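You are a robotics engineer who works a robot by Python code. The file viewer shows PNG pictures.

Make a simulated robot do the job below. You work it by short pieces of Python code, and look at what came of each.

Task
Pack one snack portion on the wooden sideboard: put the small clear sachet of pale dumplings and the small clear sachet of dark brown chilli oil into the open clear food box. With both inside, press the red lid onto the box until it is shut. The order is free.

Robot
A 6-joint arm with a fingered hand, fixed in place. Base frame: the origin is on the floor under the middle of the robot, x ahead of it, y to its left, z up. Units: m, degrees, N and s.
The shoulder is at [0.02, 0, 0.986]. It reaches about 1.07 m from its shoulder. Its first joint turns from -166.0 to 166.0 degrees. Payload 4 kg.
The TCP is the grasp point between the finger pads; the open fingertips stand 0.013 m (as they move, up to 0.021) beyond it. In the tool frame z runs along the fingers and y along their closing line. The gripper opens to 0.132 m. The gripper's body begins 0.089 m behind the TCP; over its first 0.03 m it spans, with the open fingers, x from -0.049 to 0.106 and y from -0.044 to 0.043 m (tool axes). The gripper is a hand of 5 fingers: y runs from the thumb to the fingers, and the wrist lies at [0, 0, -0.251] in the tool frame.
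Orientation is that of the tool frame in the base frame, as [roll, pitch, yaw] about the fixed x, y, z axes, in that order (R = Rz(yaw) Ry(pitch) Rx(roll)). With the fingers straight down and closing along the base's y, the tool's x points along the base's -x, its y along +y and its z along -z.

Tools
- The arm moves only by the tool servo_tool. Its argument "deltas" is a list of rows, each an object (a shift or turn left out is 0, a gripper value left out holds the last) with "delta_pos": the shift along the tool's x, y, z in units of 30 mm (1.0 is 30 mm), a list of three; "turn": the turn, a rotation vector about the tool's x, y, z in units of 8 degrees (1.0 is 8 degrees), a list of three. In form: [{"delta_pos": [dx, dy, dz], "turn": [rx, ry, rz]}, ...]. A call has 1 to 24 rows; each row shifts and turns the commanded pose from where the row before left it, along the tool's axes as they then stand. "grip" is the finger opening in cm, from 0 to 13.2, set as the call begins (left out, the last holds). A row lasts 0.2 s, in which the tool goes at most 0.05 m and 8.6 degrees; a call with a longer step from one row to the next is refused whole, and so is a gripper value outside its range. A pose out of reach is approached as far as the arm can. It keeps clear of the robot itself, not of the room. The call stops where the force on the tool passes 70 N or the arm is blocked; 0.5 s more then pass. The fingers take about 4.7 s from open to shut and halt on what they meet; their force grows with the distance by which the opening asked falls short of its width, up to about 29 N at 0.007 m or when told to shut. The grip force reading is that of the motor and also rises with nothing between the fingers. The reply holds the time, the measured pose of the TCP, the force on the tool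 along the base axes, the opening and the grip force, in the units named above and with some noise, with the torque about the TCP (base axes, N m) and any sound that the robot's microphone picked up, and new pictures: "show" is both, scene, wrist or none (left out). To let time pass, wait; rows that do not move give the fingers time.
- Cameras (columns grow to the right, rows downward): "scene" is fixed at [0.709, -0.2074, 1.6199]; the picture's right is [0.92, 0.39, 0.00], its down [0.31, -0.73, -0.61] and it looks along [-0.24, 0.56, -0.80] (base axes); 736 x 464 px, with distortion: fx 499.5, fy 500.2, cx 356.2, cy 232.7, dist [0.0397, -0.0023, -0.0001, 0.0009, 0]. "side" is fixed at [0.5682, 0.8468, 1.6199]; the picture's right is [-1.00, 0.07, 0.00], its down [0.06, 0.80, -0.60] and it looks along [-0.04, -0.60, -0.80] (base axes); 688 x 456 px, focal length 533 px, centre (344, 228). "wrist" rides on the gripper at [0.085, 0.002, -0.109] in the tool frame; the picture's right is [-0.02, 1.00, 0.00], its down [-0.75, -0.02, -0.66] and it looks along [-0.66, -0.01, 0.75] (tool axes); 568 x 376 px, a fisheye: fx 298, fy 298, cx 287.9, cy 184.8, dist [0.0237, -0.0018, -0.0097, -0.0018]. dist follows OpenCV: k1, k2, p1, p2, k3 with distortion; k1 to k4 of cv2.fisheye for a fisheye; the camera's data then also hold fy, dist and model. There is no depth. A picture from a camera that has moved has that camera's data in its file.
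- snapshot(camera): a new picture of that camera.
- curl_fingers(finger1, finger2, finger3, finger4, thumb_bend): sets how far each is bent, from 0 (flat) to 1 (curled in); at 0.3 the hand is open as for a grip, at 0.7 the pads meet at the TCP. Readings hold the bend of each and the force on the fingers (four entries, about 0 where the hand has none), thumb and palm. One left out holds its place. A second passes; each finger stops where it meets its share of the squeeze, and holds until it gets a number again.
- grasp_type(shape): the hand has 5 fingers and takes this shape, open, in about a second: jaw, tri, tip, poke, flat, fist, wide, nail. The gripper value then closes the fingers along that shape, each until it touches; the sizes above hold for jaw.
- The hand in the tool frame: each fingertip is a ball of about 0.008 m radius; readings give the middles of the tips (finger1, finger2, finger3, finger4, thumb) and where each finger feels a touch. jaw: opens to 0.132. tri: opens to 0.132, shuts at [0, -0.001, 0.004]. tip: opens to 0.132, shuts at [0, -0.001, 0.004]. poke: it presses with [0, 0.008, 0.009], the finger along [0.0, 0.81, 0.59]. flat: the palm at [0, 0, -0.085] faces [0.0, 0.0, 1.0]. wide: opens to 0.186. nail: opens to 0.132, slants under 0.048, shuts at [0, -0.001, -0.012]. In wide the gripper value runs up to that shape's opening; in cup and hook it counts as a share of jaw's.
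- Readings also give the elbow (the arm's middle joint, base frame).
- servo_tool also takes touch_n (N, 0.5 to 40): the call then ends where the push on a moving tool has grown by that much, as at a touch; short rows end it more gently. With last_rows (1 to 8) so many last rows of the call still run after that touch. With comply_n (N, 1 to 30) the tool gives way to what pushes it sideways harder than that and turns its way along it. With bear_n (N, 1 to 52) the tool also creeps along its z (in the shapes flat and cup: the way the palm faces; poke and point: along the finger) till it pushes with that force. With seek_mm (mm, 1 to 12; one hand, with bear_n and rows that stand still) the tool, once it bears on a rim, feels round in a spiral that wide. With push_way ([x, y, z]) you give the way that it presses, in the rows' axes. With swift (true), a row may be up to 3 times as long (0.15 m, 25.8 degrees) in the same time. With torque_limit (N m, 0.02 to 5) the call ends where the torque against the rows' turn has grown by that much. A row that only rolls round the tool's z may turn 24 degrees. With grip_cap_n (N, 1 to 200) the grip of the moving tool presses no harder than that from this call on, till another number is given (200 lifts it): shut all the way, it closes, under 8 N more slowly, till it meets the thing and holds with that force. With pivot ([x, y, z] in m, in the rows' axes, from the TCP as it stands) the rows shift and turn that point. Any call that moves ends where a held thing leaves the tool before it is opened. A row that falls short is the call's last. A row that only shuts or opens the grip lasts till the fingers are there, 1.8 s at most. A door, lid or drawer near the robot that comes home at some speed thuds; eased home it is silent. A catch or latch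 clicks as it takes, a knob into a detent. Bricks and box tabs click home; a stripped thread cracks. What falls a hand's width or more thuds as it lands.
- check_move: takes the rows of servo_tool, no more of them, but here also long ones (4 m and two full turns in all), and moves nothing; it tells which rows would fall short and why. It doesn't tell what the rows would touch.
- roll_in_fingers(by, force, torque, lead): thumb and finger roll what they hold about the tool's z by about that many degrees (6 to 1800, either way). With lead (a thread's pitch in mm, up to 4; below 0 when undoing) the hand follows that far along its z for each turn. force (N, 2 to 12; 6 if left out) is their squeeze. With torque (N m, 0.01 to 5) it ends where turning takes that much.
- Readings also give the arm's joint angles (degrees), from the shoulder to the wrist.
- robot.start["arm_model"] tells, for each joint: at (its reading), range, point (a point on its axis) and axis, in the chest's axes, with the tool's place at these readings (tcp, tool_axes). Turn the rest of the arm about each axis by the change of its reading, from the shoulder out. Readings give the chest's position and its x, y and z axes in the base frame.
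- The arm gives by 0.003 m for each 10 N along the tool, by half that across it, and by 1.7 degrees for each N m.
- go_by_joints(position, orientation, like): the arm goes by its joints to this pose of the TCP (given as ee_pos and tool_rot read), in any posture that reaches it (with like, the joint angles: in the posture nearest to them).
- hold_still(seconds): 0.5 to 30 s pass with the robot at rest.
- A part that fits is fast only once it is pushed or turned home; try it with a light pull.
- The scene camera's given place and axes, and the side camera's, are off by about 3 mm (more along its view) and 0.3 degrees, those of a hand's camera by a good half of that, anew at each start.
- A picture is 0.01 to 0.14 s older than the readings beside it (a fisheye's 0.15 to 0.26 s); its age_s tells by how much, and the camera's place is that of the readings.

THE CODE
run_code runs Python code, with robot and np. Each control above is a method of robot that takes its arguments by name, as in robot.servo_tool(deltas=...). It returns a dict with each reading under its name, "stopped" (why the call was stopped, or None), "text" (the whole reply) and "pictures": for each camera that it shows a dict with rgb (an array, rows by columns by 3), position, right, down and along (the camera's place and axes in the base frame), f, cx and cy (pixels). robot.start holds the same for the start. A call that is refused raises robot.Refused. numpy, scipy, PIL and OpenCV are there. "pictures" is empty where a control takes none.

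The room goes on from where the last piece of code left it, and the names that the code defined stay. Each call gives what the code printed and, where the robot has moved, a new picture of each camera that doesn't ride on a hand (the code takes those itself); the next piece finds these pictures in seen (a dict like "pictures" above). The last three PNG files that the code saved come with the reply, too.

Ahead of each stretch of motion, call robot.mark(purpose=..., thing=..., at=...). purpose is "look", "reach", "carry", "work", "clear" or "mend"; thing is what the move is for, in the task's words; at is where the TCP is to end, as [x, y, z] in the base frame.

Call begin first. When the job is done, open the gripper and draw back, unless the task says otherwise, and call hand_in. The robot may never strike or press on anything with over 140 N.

Request:
begin()

```text
The code runs in /workdir/runs/start0.
clock: 0.0
ee_pos: [0.3558, 0.4156, 1.1115]
tool_rot: [-180.0, 0.0, 179.9]
force: [-0.1, 0.1, -0.1]
torque: [0.02, -0.01, 0.01]
opening: 0.1317
grip_force: 0.1
shape: jaw
bend: [0.3, 0.3, 0.3, 0.3, 0.3]
finger forces: [0.0, 0.0, 0.0, 0.1, 0.0, 0.0]
fingertips: [[0.0346, 0.074, 0.0053], [0.0121, 0.0743, 0.0047], [-0.0114, 0.0742, 0.005], [-0.0348, 0.0743, 0.0046], [0.0002, -0.0762, 0.0031]]
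joint angles: [-51.1, 17.8, 0.0, 85.5, 0.0, 76.7, -38.9]
elbow: [0.1318, 0.1384, 1.4036]
chest position: [0.0009, 0.0001, 0.9851]
chest axes: [[1.0, 0.0, 0.0], [0.0, 1.0, 0.0], [0.0, 0.0, 1.0]]
at 0 s; pictures: scene, side
```

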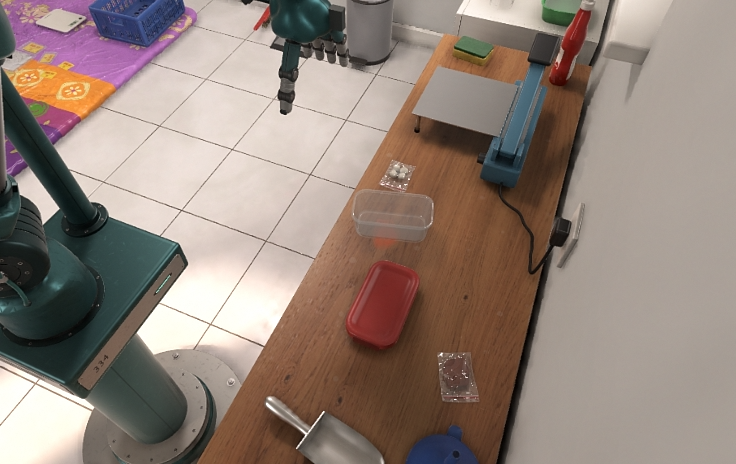

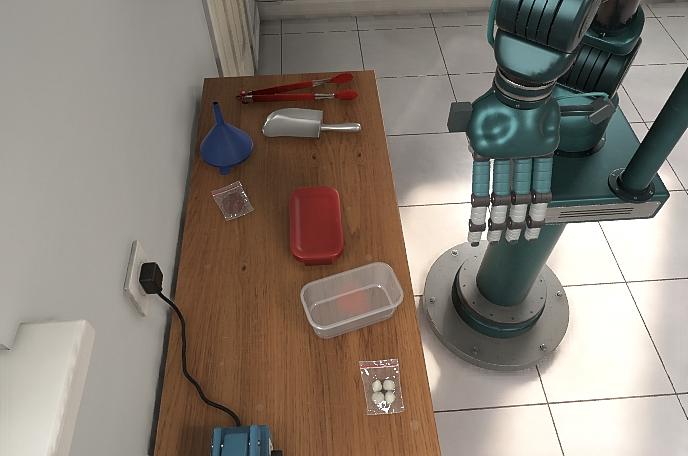

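```python
import numpy as np, cv2, json
from PIL import Image
s=robot.start
print(s.keys())
for k,v in s.items():
    if k not in('pictures','text'): print(k,v)
for n,p in s['pictures'].items():
    print(n,{k:v for k,v in p.items() if k!='rgb'})
    Image.fromarray(p['rgb']).resize((p['rgb'].shape[1]*2,p['rgb'].shape[0]*2),Image.LANCZOS).save(n+'0.png')
w=robot.snapshot(camera='wrist')
print(w.keys()); print(w['text'])
p=w['pictures']['wrist']
print({k:v for k,v in p.items() if k!='rgb'})
Image.fromarray(p['rgb']).resize((p['rgb'].shape[1]*2,p['rgb'].shape[0]*2),Image.LANCZOS).save('wrist0.png')
```

```text
dict_keys(['stopped', 'text', 'clock', 'ee_pos', 'tool_rot', 'force', 'torque', 'opening', 'grip_force', 'shape', 'bend', 'finger forces', 'fingertips', 'joint angles', 'elbow', 'chest position', 'chest axes', 'pictures', 'arm_model'])
stopped None
clock 0.0
ee_pos [0.3558, 0.4156, 1.1115]
tool_rot [-180.0, 0.0, 179.9]
force [-0.1, 0.1, -0.1]
torque [0.02, -0.01, 0.01]
opening 0.1317
grip_force 0.1
shape jaw
bend [0.3, 0.3, 0.3, 0.3, 0.3]
finger forces [0.0, 0.0, 0.0, 0.1, 0.0, 0.0]
fingertips [[0.0346, 0.074, 0.0053], [0.0121, 0.0743, 0.0047], [-0.0114, 0.0742, 0.005], [-0.0348, 0.0743, 0.0046], [0.0002, -0.0762, 0.0031]]
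joint angles [-51.1, 17.8, 0.0, 85.5, 0.0, 76.7, -38.9]
elbow [0.1318, 0.1384, 1.4036]
chest position [0.0009, 0.0001, 0.9851]
chest axes [[1.0, 0.0, 0.0], [0.0, 1.0, 0.0], [0.0, 0.0, 1.0]]
arm_model {'at': [-51.06, 17.76, 0.0, 85.51, -0.03, 76.72, -38.92], 'range': [[-164.0, 164.0], [-84.0, 118.0], [0.0, 0.0], [2.0, 147.0], [-84.0, 84.0], [-115.0, 115.0], [-172.0, 172.0]], 'point': [[0.02, 0.0, -0.1761], [0.02, 0.0, 0.0], [0.0462, 0.0324, 0.1299], [0.1314, 0.1378, 0.4207], [0.3043, 0.3518, 0.3972], [0.3557, 0.4155, 0.3779], [0.3557, 0.4155, 0.3079]], 'axis': [[0.0, 0.0, -1.0], [-0.7778, 0.6285, 0.0], [0.0, 0.0, 0.0], [-0.7778, 0.6285, 0.0], [-0.1444, -0.1787, -0.9733], [-0.7781, 0.6282, 0.0001], [-0.0001, 0.0, -1.0]], 'slides': [False, False, False, False, False, False, False], 'tcp': [0.3557, 0.4155, 0.1266], 'tool_axes': [[-1.0, -0.0001, 0.0001], [-0.0001, 1.0, 0.0], [-0.0001, 0.0, -1.0]]}
scene {'position': array([ 0.709 , -0.2074,  1.6199]), 'right': array([0.9218, 0.3877, 0.    ]), 'down': array([ 0.3083, -0.7329, -0.6065]), 'along': array([-0.2351,  0.559 , -0.7951]), 'f': 499.5, 'cx': 356.2, 'cy': 232.7, 'fy': 500.2, 'dist': array([ 0.0397, -0.0023, -0.0001,  0.0009,  0.    ]), 'model': 'radial', 'age_s': 0.017}
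wrist {'position': array([0.2699, 0.4164, 1.2223]), 'right': array([0.0205, 0.9998, 0.    ]), 'down': array([ 0.7541, -0.0155,  0.6566]), 'along': array([ 0.6564, -0.0134, -0.7543]), 'f': 298.0, 'cx': 287.9, 'cy': 184.8, 'fy': 298.0, 'dist': array([ 0.0237, -0.0018, -0.0097, -0.0018]), 'model': 'fisheye', 'age_s': 0.191}
side {'position': array([0.5682, 0.8468, 1.6199]), 'right': array([-0.9974,  0.0716,  0.    ]), 'down': array([ 0.0572,  0.7974, -0.6007]), 'along': array([-0.043 , -0.5992, -0.7995]), 'f': 532.6, 'cx': 344.0, 'cy': 228.0, 'age_s': 0.025}
dict_keys(['stopped', 'text', 'taken', 'pictures'])
taken
{'position': array([0.2699, 0.4164, 1.2223]), 'right': array([0.0205, 0.9998, 0.    ]), 'down': array([ 0.7541, -0.0155,  0.6566]), 'along': array([ 0.6564, -0.0134, -0.7543]), 'f': 298.0, 'cx': 287.9, 'cy': 184.8, 'fy': 298.0, 'dist': array([ 0.0237, -0.0018, -0.0097, -0.0018]), 'model': 'fisheye', 'age_s': 0.191}
at 0 s; pictures: scene0.png, side0.png, wrist0.png
```

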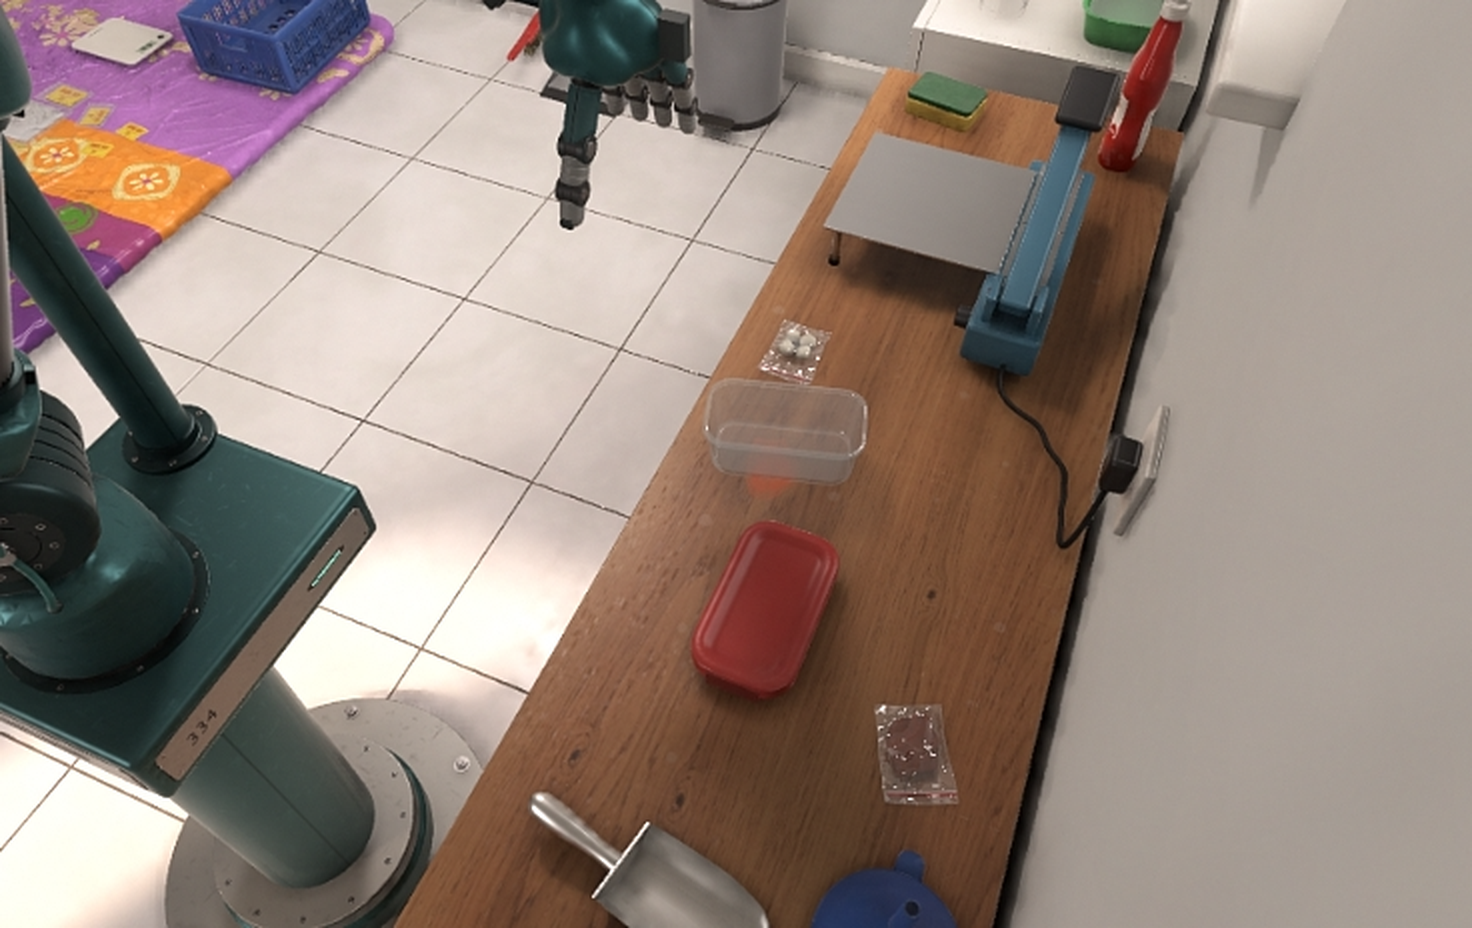

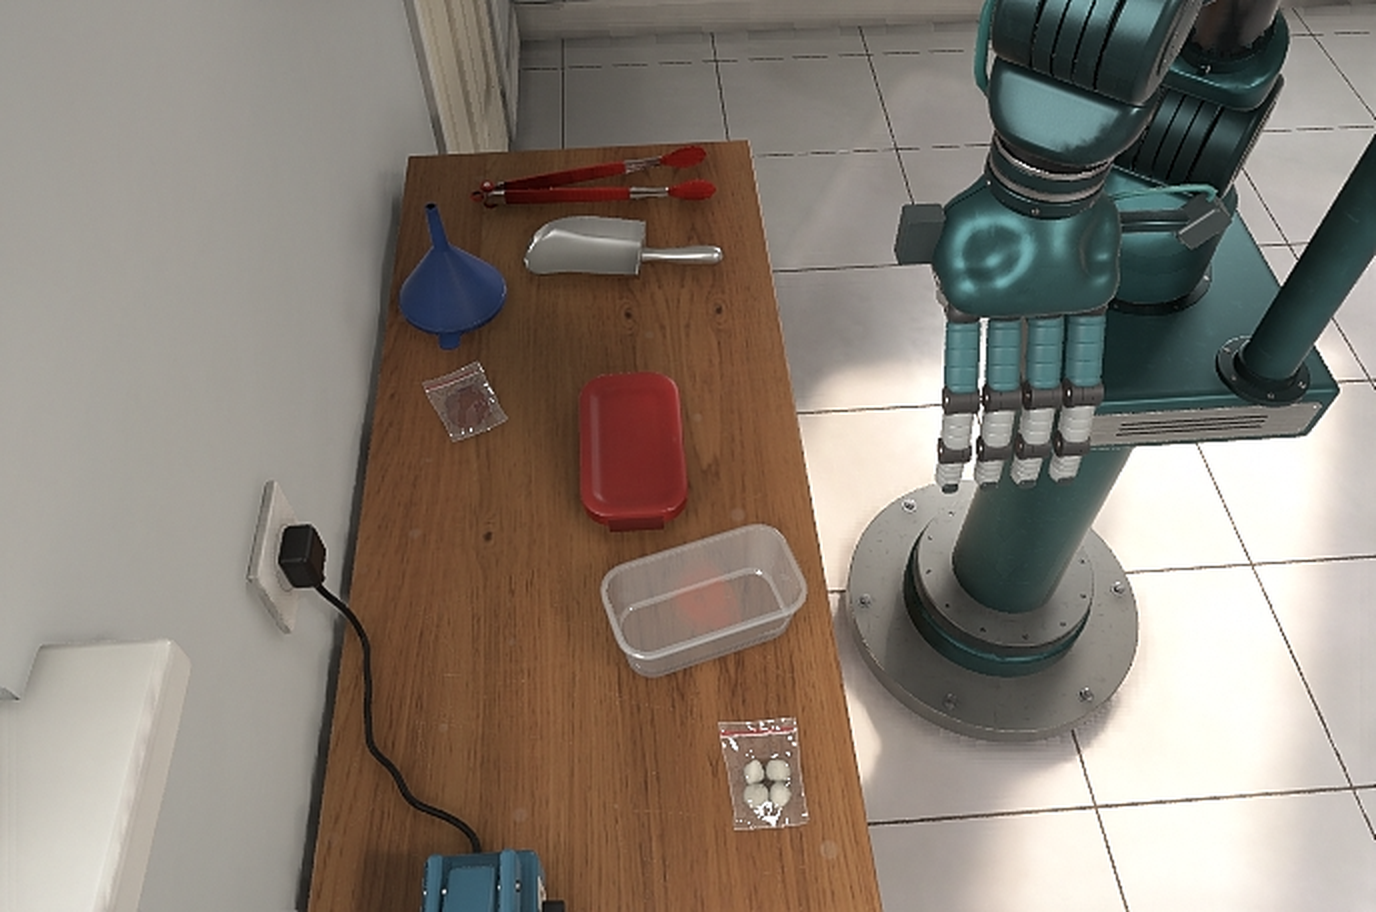

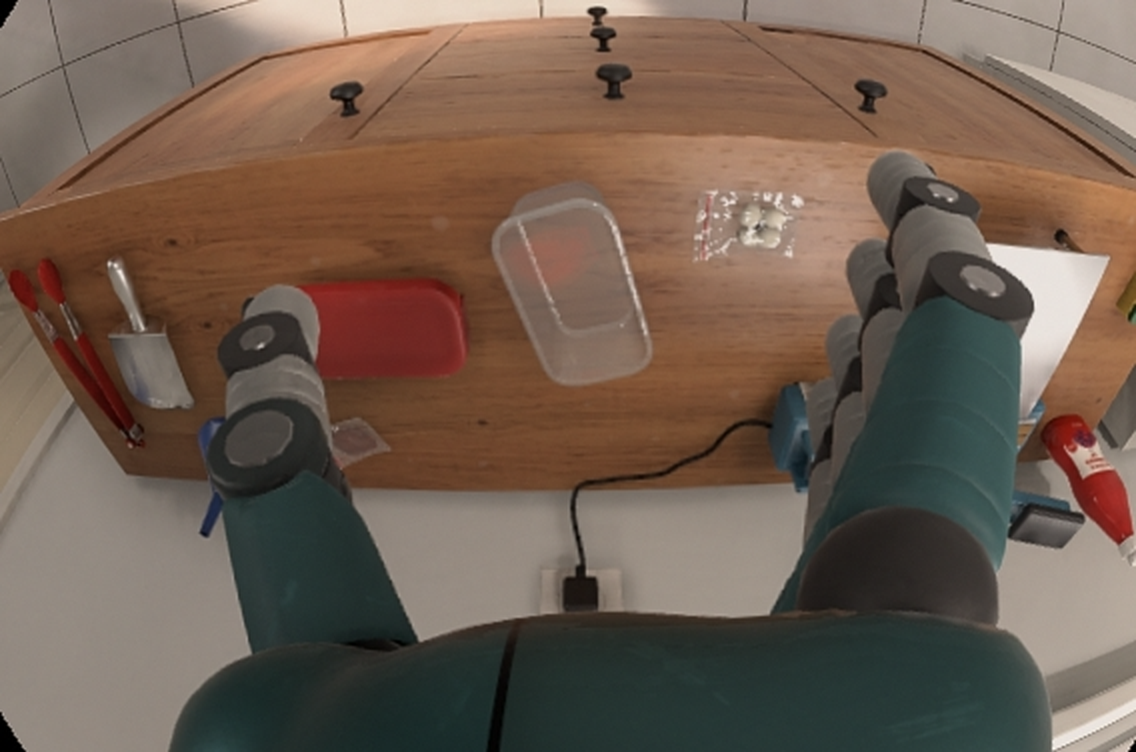

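```python
from scipy.spatial.transform import Rotation as Rot
from scipy.optimize import least_squares
def camR(c):
    R=np.array([c['right'],c['down'],c['along']],float)
    U,_,Vt=np.linalg.svd(R); return U@Vt
def K(c): return np.array([[c['f'],0,c['cx']],[0,c.get('fy',c['f']),c['cy']],[0,0,1.]])
def ray(c,uv):
    uv=np.array(uv,float).reshape(-1,1,2)
    m=c.get('model')
    if m=='fisheye': n=cv2.fisheye.undistortPoints(uv,K(c),np.array(c['dist'],float).reshape(4,1))
    else: n=cv2.undistortPoints(uv,K(c),np.array(c.get('dist',np.zeros(5)),float))
    n=n.reshape(-1,2); d=np.c_[n,np.ones(len(n))]@camR(c)
    return d/np.linalg.norm(d,axis=1)[:,None]
def proj(c,P):
    P=np.array(P,float).reshape(-1,3); Q=(P-np.array(c['position']))@camR(c).T
    if c.get('model')=='fisheye':
        r=np.hypot(Q[:,0],Q[:,1]); th=np.arctan2(r,Q[:,2]); k=c['dist']
        td=th*(1+k[0]*th**2+k[1]*th**4+k[2]*th**6+k[3]*th**8)
        return np.c_[c['f']*td*Q[:,0]/r+c['cx'],c['fy']*td*Q[:,1]/r+c['cy']]
    uv,_=cv2.projectPoints(Q,np.zeros(3),np.zeros(3),K(c),np.array(c.get('dist',np.zeros(5)),float))
    return uv.reshape(-1,2)
def onz(c,uv,z):
    d=ray(c,uv); o=np.array(c['position']); t=(z-o[2])/d[:,2]; return o+d*t[:,None]
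def tri(obs):
    A=np.zeros((3,3));b=np.zeros(3)
    for c,uv in obs:
        d=ray(c,uv)[0];M=np.eye(3)-np.outer(d,d);A+=M;b+=M@np.array(c['position'])
    X=np.linalg.solve(A,b)
    return X,[np.round(proj(c,X)[0]-np.array(uv),1) for c,uv in obs]
from PIL import ImageDraw
def crop(c,box,k=6,name=None,pts=None,lines=None,step=10):
    im=Image.fromarray(np.asarray(c['rgb']).astype(np.uint8)).crop(box); im=im.resize((im.width*k,im.height*k),Image.BICUBIC)
    d=ImageDraw.Draw(im)
    f=lambda u,v:((u+.5-box[0])*k,(v+.5-box[1])*k)
    for u in range((box[0]//step+1)*step,box[2],step):
        x,_=f(u,0); d.line([x,0,x,6],fill='yellow'); d.text((x-8,7),str(u),fill='yellow')
    for v in range((box[1]//step+1)*step,box[3],step):
        _,y=f(0,v); d.line([0,y,6,y],fill='yellow'); d.text((8,y-5),str(v),fill='yellow')
    if pts is not None:
        for u,v in pts:
            x,y=f(u,v); d.ellipse([x-2,y-2,x+2,y+2],fill='lime')
    if lines is not None:
        for L in lines:
            d.line([f(u,v) for u,v in L],fill='cyan',width=1)
    if name: im.save(name)
    return im
def avg(cam,n=8):
    ps=[robot.snapshot(camera=cam)['pictures'][cam] for i in range(n)]
    c=dict(ps[-1]); c['rgb']=np.mean([p['rgb'].astype(float) for p in ps],0).round().astype(np.uint8); return c
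SC=avg('scene');SD=avg('side');WR=avg('wrist')
crop(SC,(330,150,490,360),5,'a.png')
crop(SD,(270,175,430,425),5,'b.png')
crop(WR,(130,70,420,240),5,'c.png')
```

```text
at 0 s; pictures: a.png, b.png, c.png
```

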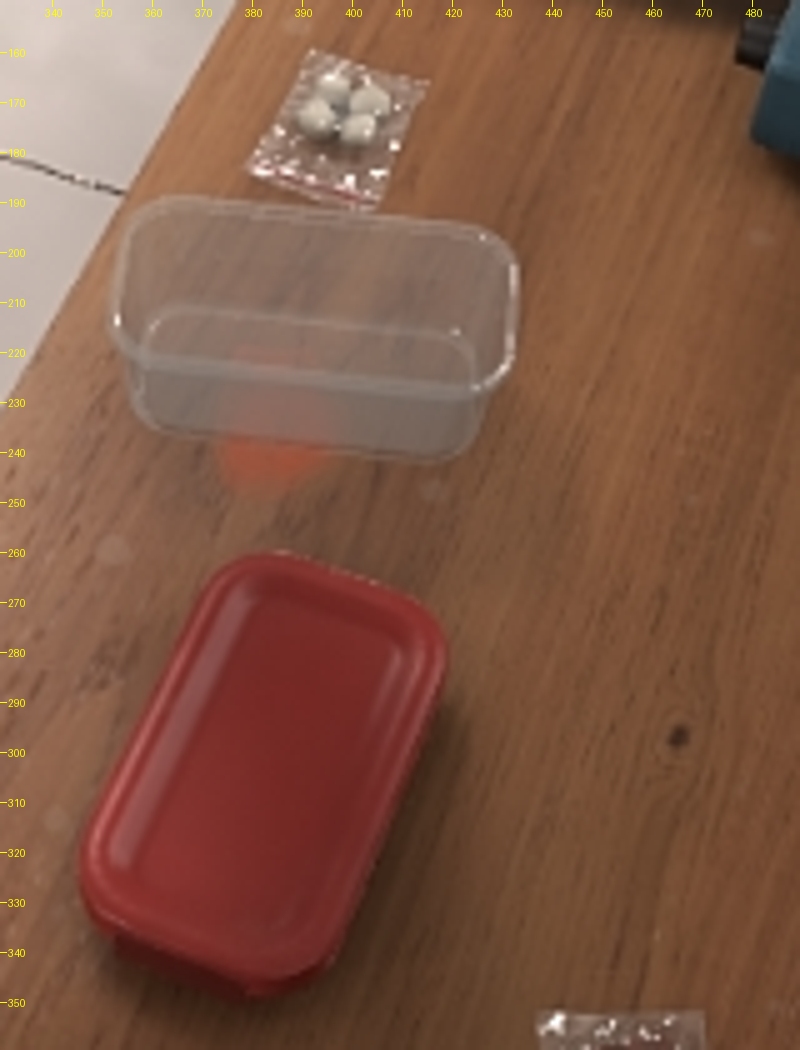

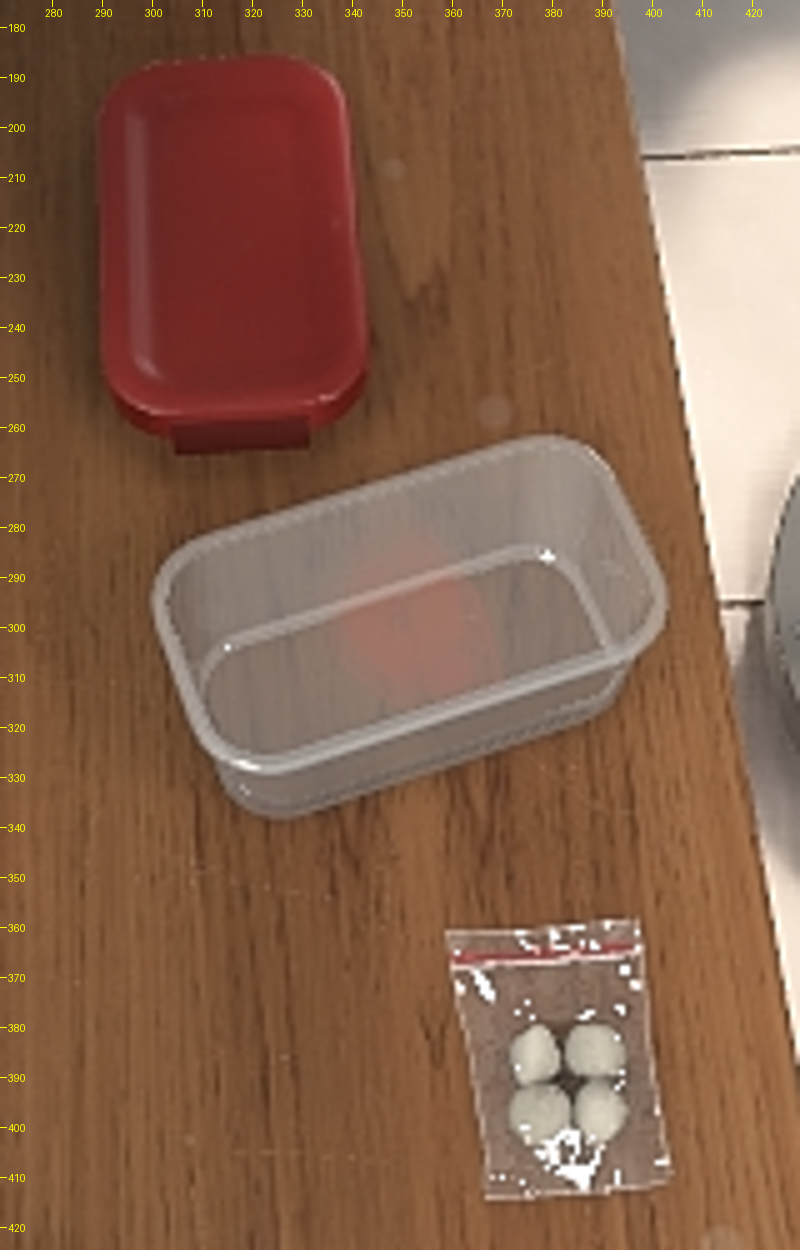

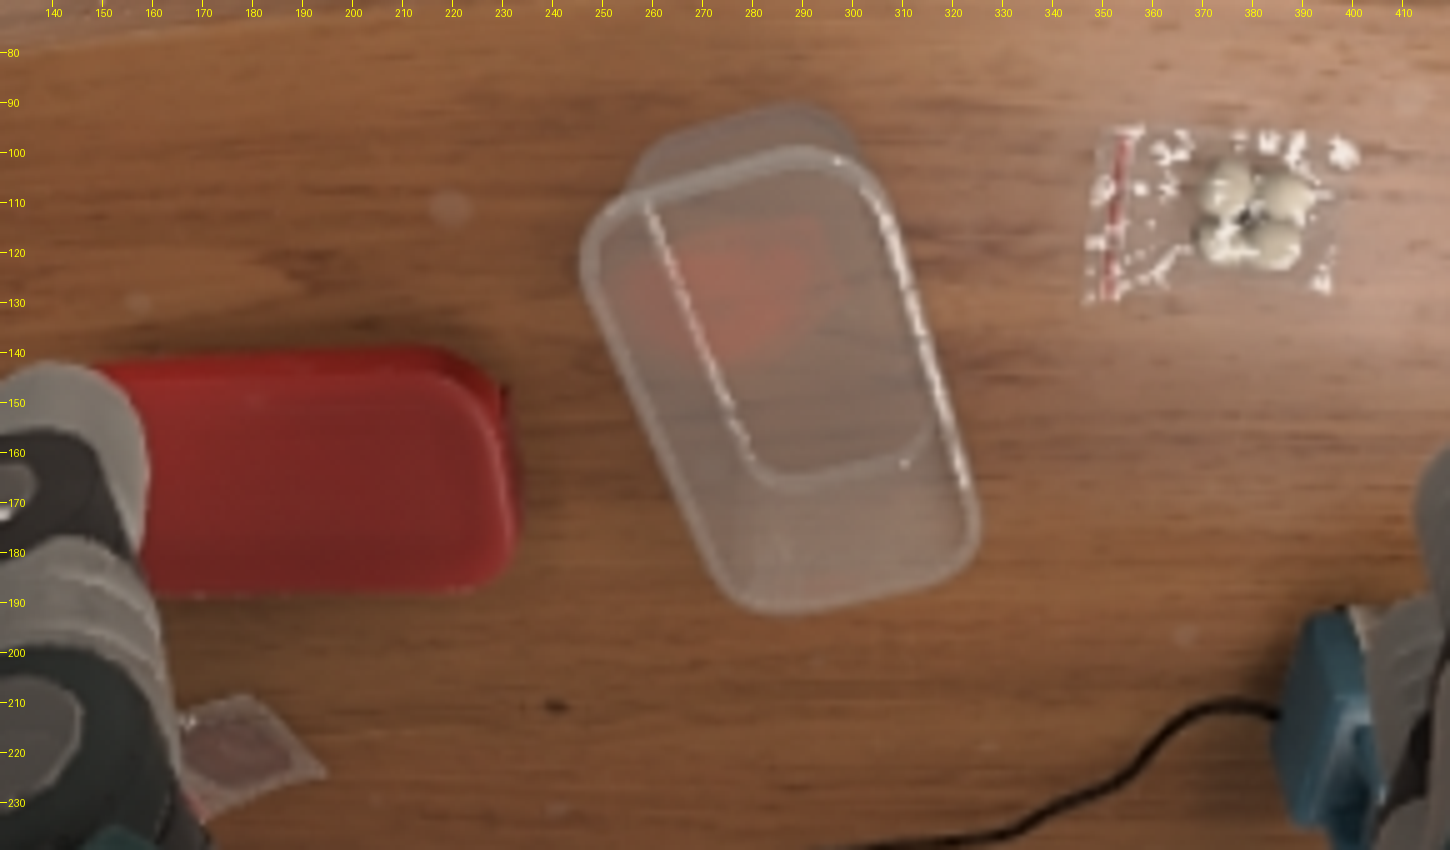

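```python
crop(SC,(260,280,490,420),5,'a.png')
crop(SD,(195,140,375,285),6,'b.png')
crop(SC,(425,340,490,410),12,'c.png')
print(tri([(SC,(465.2,296.8)),(SD,(243.5,267.8)),(WR,(240.6,210.7))]))
print(tri([(SC,(465.2,296.8)),(SD,(243.5,267.8))]))
print('dump centre',tri([(SC,(398.4,171.8)),(SD,(383,391)),(WR,(379,113))]))
print('spot',tri([(SC,(352,259.6)),(SD,(368.5,256.6)),(WR,(219.6,111.3))]))
```

```text
(array([0.71277807, 0.30927399, 0.79679978]), [array([-0.6,  0.7]), array([0.6, 0.7]), array([0.1, 1.2])])
(array([0.71347288, 0.30941601, 0.79951723]), [array([-0., -0.]), array([-0.,  0.])])
dump centre (array([0.48681027, 0.55841655, 0.80569316]), [array([-1.4,  0.5]), array([-0. ,  0.8]), array([0.4, 1.7])])
spot (array([0.48307265, 0.30292508, 0.79941882]), [array([-1. ,  0.3]), array([0.3, 0.8]), array([0.1, 1.6])])
at 0 s; pictures: a.png, b.png, c.png
```

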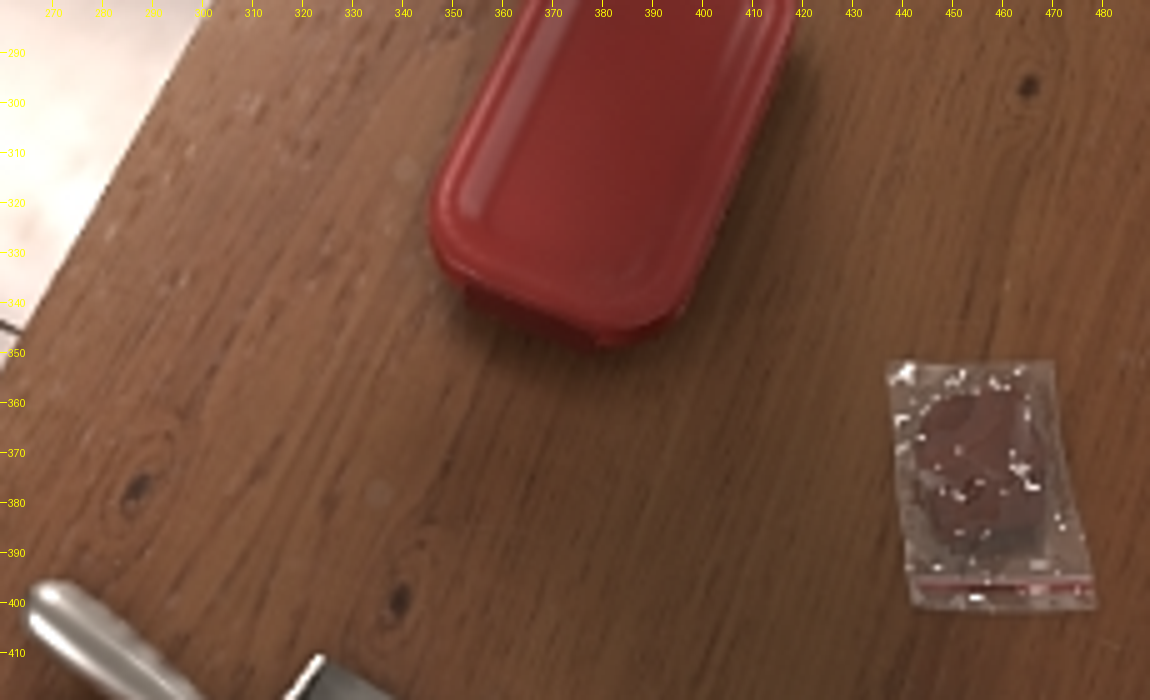

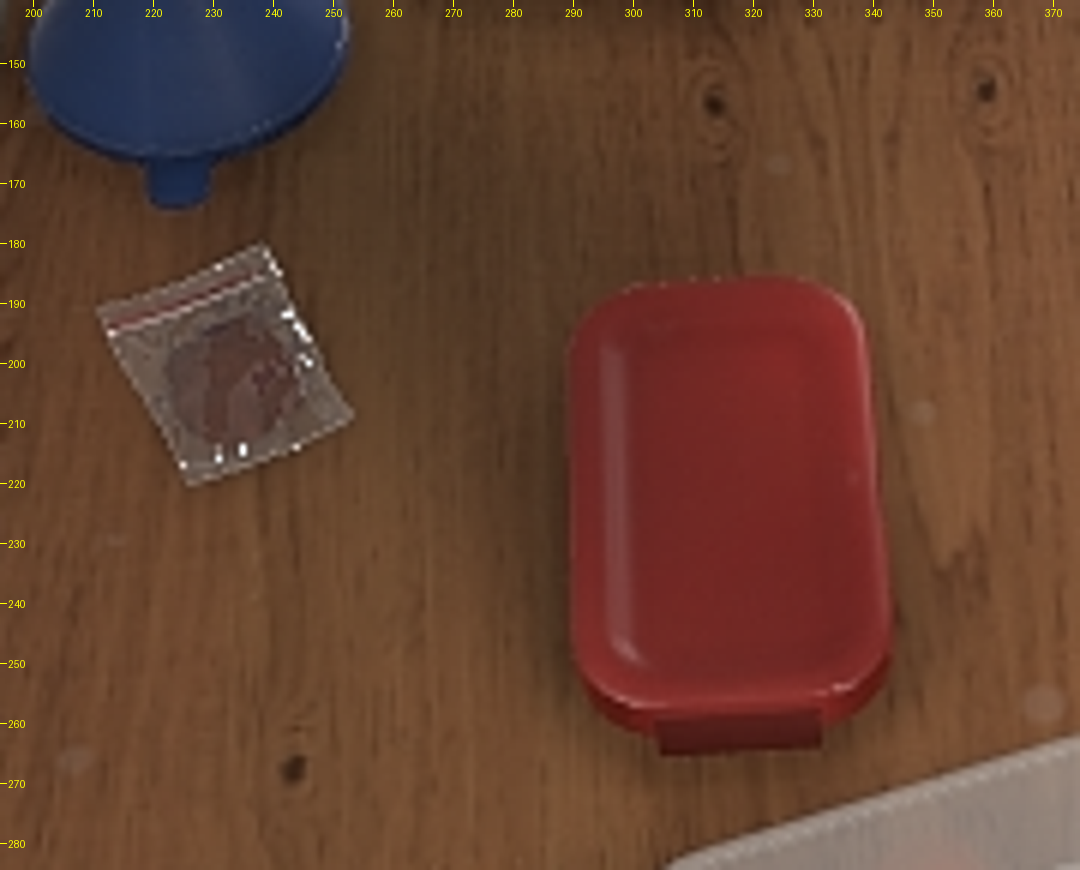

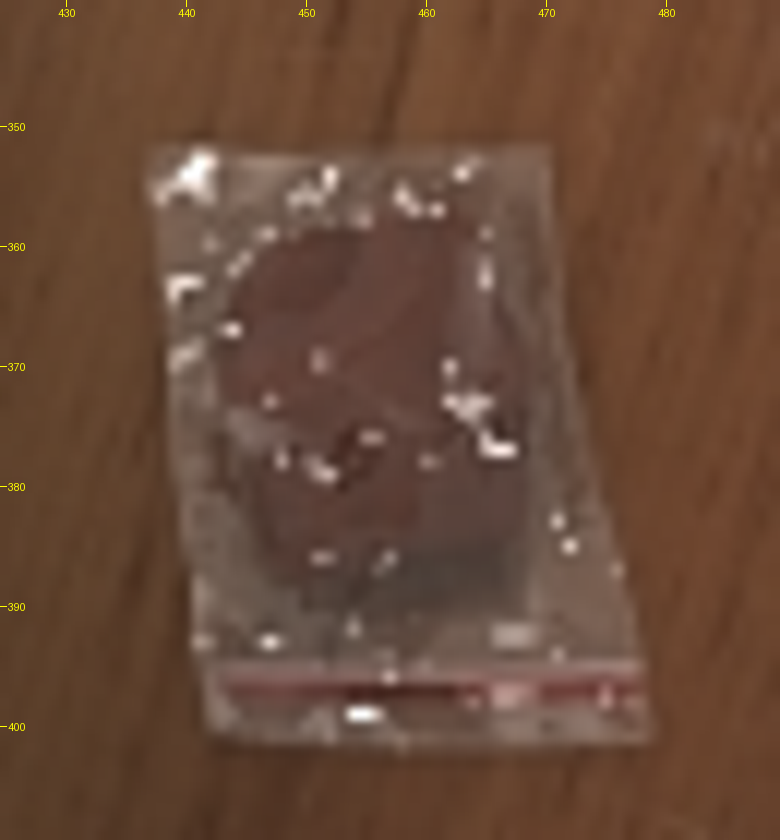

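```python
def T(a,b,c=None):
    obs=[(SC,a),(SD,b)]+([(WR,c)] if c else [])
    X,r=tri(obs); print(np.round(X,4),r); return X
T((339.3,399.7),(313.5,156.8)); T((286.5,377.5),(358.8,154.5));T((352,259.6),(368.5,256.6))
print('oil')
oil=np.array([T((436.7,351.7),(253.5,208.7)),T((470.3,351.7),(226,220.6)),T((479,401.3),(210.3,191.2)),T((441.8,401),(238.6,180))])
print('dump')
dum=np.array([T((392,159),(404,411.6)),T((415.6,165.6),(366.6,414.6)),T((404.5,191.8),(358.5,361)),T((378.5,184.5),(397.3,358.2))])
print('tabs')
print(onz(SD,[(304.3,265.3),(331.5,264.2)],0.7995))
def ortho(c,z,x0,x1,y0,y1,res=0.0005):
    xs=np.arange(x1,x0,-res); ys=np.arange(y1,y0,-res)
    X,Y=np.meshgrid(xs,ys,indexing='ij')
    uv=proj(c,np.c_[X.ravel(),Y.ravel(),np.full(X.size,z)]).astype(np.float32)
    return cv2.remap(np.asarray(c['rgb']),uv[:,0].reshape(X.shape),uv[:,1].reshape(X.shape),cv2.INTER_CUBIC)
Image.fromarray(np.vstack([ortho(c,0.7995,0.42,0.86,-0.1,0.7,0.0008) for c in (SC,SD)])).save('a.png')
crop(SC,(345,180,440,250),12,'b.png')
crop(SD,(295,255,410,345),10,'c.png')
```

```text
[0.5752 0.0404 0.803 ] [array([0.2, 0.1]), array([ 0.2, -0. ])]
[0.4782 0.0401 0.8027] [array([0.2, 0.1]), array([ 0.2, -0.1])]
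[0.4845 0.303  0.8018] [array([-0.4, -0.1]), array([-0.4,  0.1])]
oil
[0.6974 0.1792 0.809 ] [array([0.3, 0.1]), array([ 0.3, -0. ])]
[0.7502 0.203  0.8065] [array([0.1, 0. ]), array([ 0.1, -0. ])]
[0.7856 0.1255 0.8066] [array([0.6, 0.1]), array([ 0.4, -0. ])]
[0.7299 0.1013 0.8091] [array([0.4, 0.1]), array([ 0.3, -0. ])]
dump
[0.4604 0.5919 0.8077] [array([-0.7, -0.2]), array([-1.1,  0.3])]
[0.5174 0.5924 0.8079] [array([-0.7, -0.2]), array([-1.1,  0.3])]
[0.5215 0.5068 0.8086] [array([-0.5, -0.1]), array([-0.7,  0.2])]
[0.4599 0.5063 0.8073] [array([-1. , -0.3]), array([-1.4,  0.4])]
tabs
[[0.60266318 0.31191835 0.7995    ]
 [0.55286549 0.31308955 0.7995    ]]
at 0 s; pictures: a.png, b.png, c.png
```

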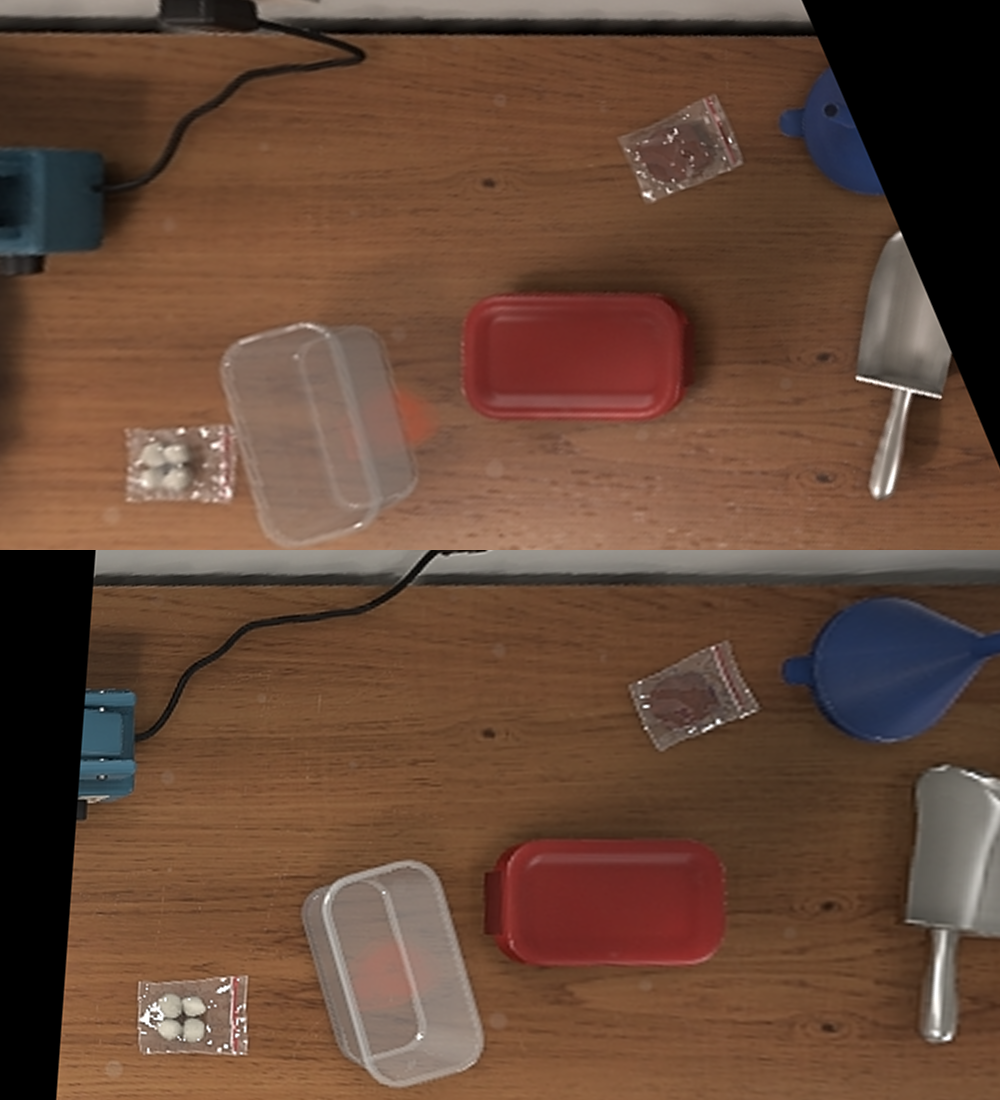

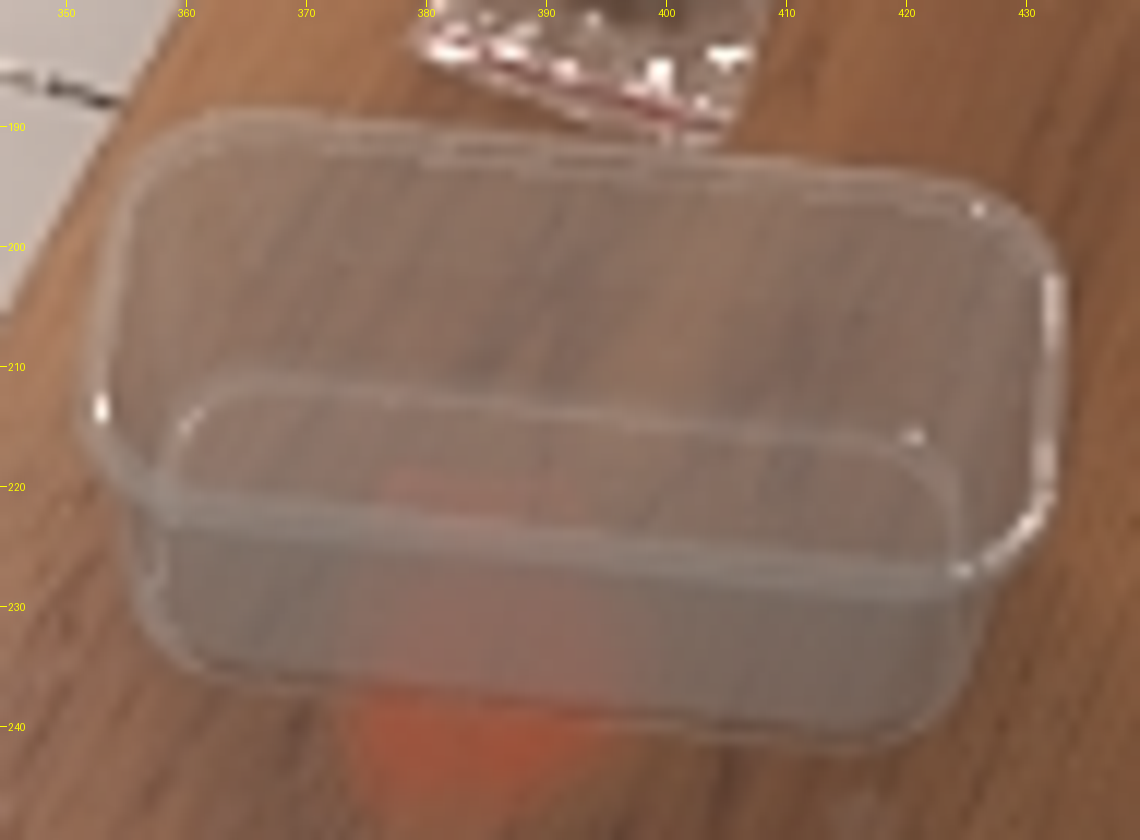

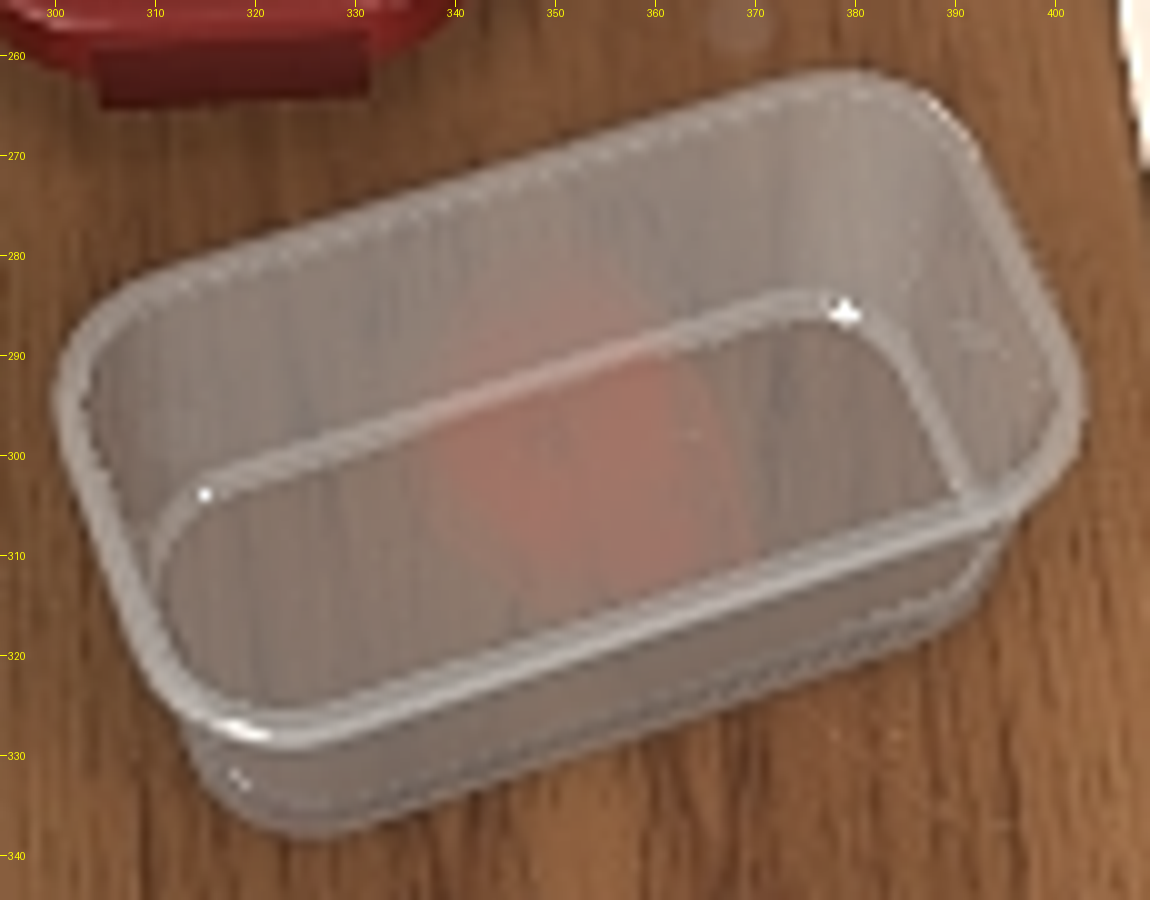

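```python
def uncrop(pts,org,k): return np.array(pts,float)/k-0.5+np.array(org)
def rr_sd(P,cx,cy,a,L,W,r):
    c,s=np.cos(a),np.sin(a); d=P[:,:2]-[cx,cy]; q=np.abs(np.c_[d@[c,s],d@[-s,c]])-[L/2-r,W/2-r]
    return np.linalg.norm(np.maximum(q,0),axis=1)+np.minimum(q.max(1),0)-r
def rr_pts(cx,cy,a,L,W,r,z,n=8,m=8):
    out=[]
    cs=[(L/2-r,W/2-r),(-L/2+r,W/2-r),(-L/2+r,-W/2+r),(L/2-r,-W/2+r)]
    for i,(x,y) in enumerate(cs):
        for t in np.linspace(i*np.pi/2,(i+1)*np.pi/2,n): out.append((x+r*np.cos(t),y+r*np.sin(t)))
        x2,y2=cs[(i+1)%4]; t=(i+1)*np.pi/2
        for s_ in np.linspace(0,1,m+2)[1:-1]: out.append((x+(x2-x)*s_+r*np.cos(t),y+(y2-y)*s_+r*np.sin(t)))
    out.append(out[0]); o=np.array(out); c,s=np.cos(a),np.sin(a)
    return np.c_[cx+o@[c,-s],cy+o@[s,c],np.full(len(o),z)]
sd_rim=uncrop([(68,400),(76,360),(100,320),(145,292),(300,242),(500,178),(700,115),(790,89),(850,84),(905,96),(950,130),(987,200),(1037,300),(1068,372),(1071,418),(1052,466),(1010,500),(900,541),(700,608),(500,676),(340,727),(290,735),(235,727),(187,700),(147,650),(113,560),(83,475)],(295,255),10)
sc_rim=uncrop([(100,400),(104,310),(118,215),(160,155),(250,125),(400,138),(600,156),(800,175),(930,190),(1000,212),(1050,275),(1050,380),(1045,470),(1025,525),(965,570),(900,580),(700,562),(500,541),(300,521),(180,505),(120,465)],(345,180),12)
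wr_rim=uncrop([(590,265),(600,225),(640,198),(720,175),(800,156),(850,170),(885,215),(925,350),(962,480),(970,530),(945,572),(860,595),(780,605),(735,585),(690,500),(640,390),(600,305)],(130,70),5)
def fitrr(obs,p0,fix={}):
    idx=[i for i in range(7) if i not in fix]
    def full(x):
        p=np.array(p0,float); p[idx]=x
        for i,v in fix.items(): p[i]=v
        return p
    def f(x):
        p=full(x); return np.concatenate([rr_sd(onz(c,uv,p[6]),*p[:6]) for c,uv in obs])
    r=least_squares(f,np.array(p0,float)[idx]); p=full(r.x)
    print('c',p[:2].round(4),'ang',np.degrees(p[2]).round(2),'LWr',p[3:6].round(4),'z',p[6].round(4),'rms',np.sqrt(np.mean(r.fun**2)).round(5)); return p
box=fitrr([(SD,sd_rim),(SC,sc_rim)],[0.52,0.41,0.3,0.16,0.09,0.02,0.86])
fitrr([(SD,sd_rim),(SC,sc_rim),(WR,wr_rim)],box)
for o in [(SD,sd_rim),(SC,sc_rim),(WR,wr_rim)]: fitrr([o],box,{6:box[6]})
# lid top
sd_l=uncrop([(568,350),(590,305),(640,283),(720,277),(790,276),(840,292),(866,335),(877,470),(890,620),(875,665),(835,692),(740,702),(650,708),(600,690),(574,645),(571,500)],(195,140),6)
sc_l=uncrop([(275,551),(230,565),(200,600),(150,700),(90,830),(80,870),(95,915),(130,936),(200,966),(260,981),(310,970),(338,945),(390,820),(446,675),(445,635),(420,603),(350,570)],(330,150),5)
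lid=fitrr([(SD,sd_l),(SC,sc_l)],[0.575,0.23,1.57,0.17,0.1,0.025,0.82])
crop(SC,(330,150,490,360),5,'a.png',lines=[proj(SC,rr_pts(*box)),proj(SC,rr_pts(*lid))])
crop(SD,(270,175,430,425),5,'b.png',lines=[proj(SD,rr_pts(*box)),proj(SD,rr_pts(*lid))])
crop(WR,(130,70,420,240),5,'c.png',lines=[proj(WR,rr_pts(*box)),proj(WR,rr_pts(*lid))])
```

```text
c [0.5255 0.4119] ang 15.87 LWr [0.1573 0.0857 0.0235] z 0.8585 rms 0.00087
c [0.5241 0.412 ] ang 15.87 LWr [0.1578 0.0851 0.0235] z 0.8569 rms 0.00179
c [0.5247 0.4118] ang 16.06 LWr [0.1582 0.0865 0.0239] z 0.8585 rms 0.00025
c [0.5266 0.4121] ang 15.61 LWr [0.1564 0.0851 0.0241] z 0.8585 rms 0.00043
c [0.5193 0.4119] ang 16.08 LWr [0.156  0.0833 0.0244] z 0.8585 rms 0.00054
c [0.5789 0.228 ] ang 90.05 LWr [0.1706 0.0966 0.0294] z 0.826 rms 0.00065
at 0 s; pictures: a.png, b.png, c.png
```

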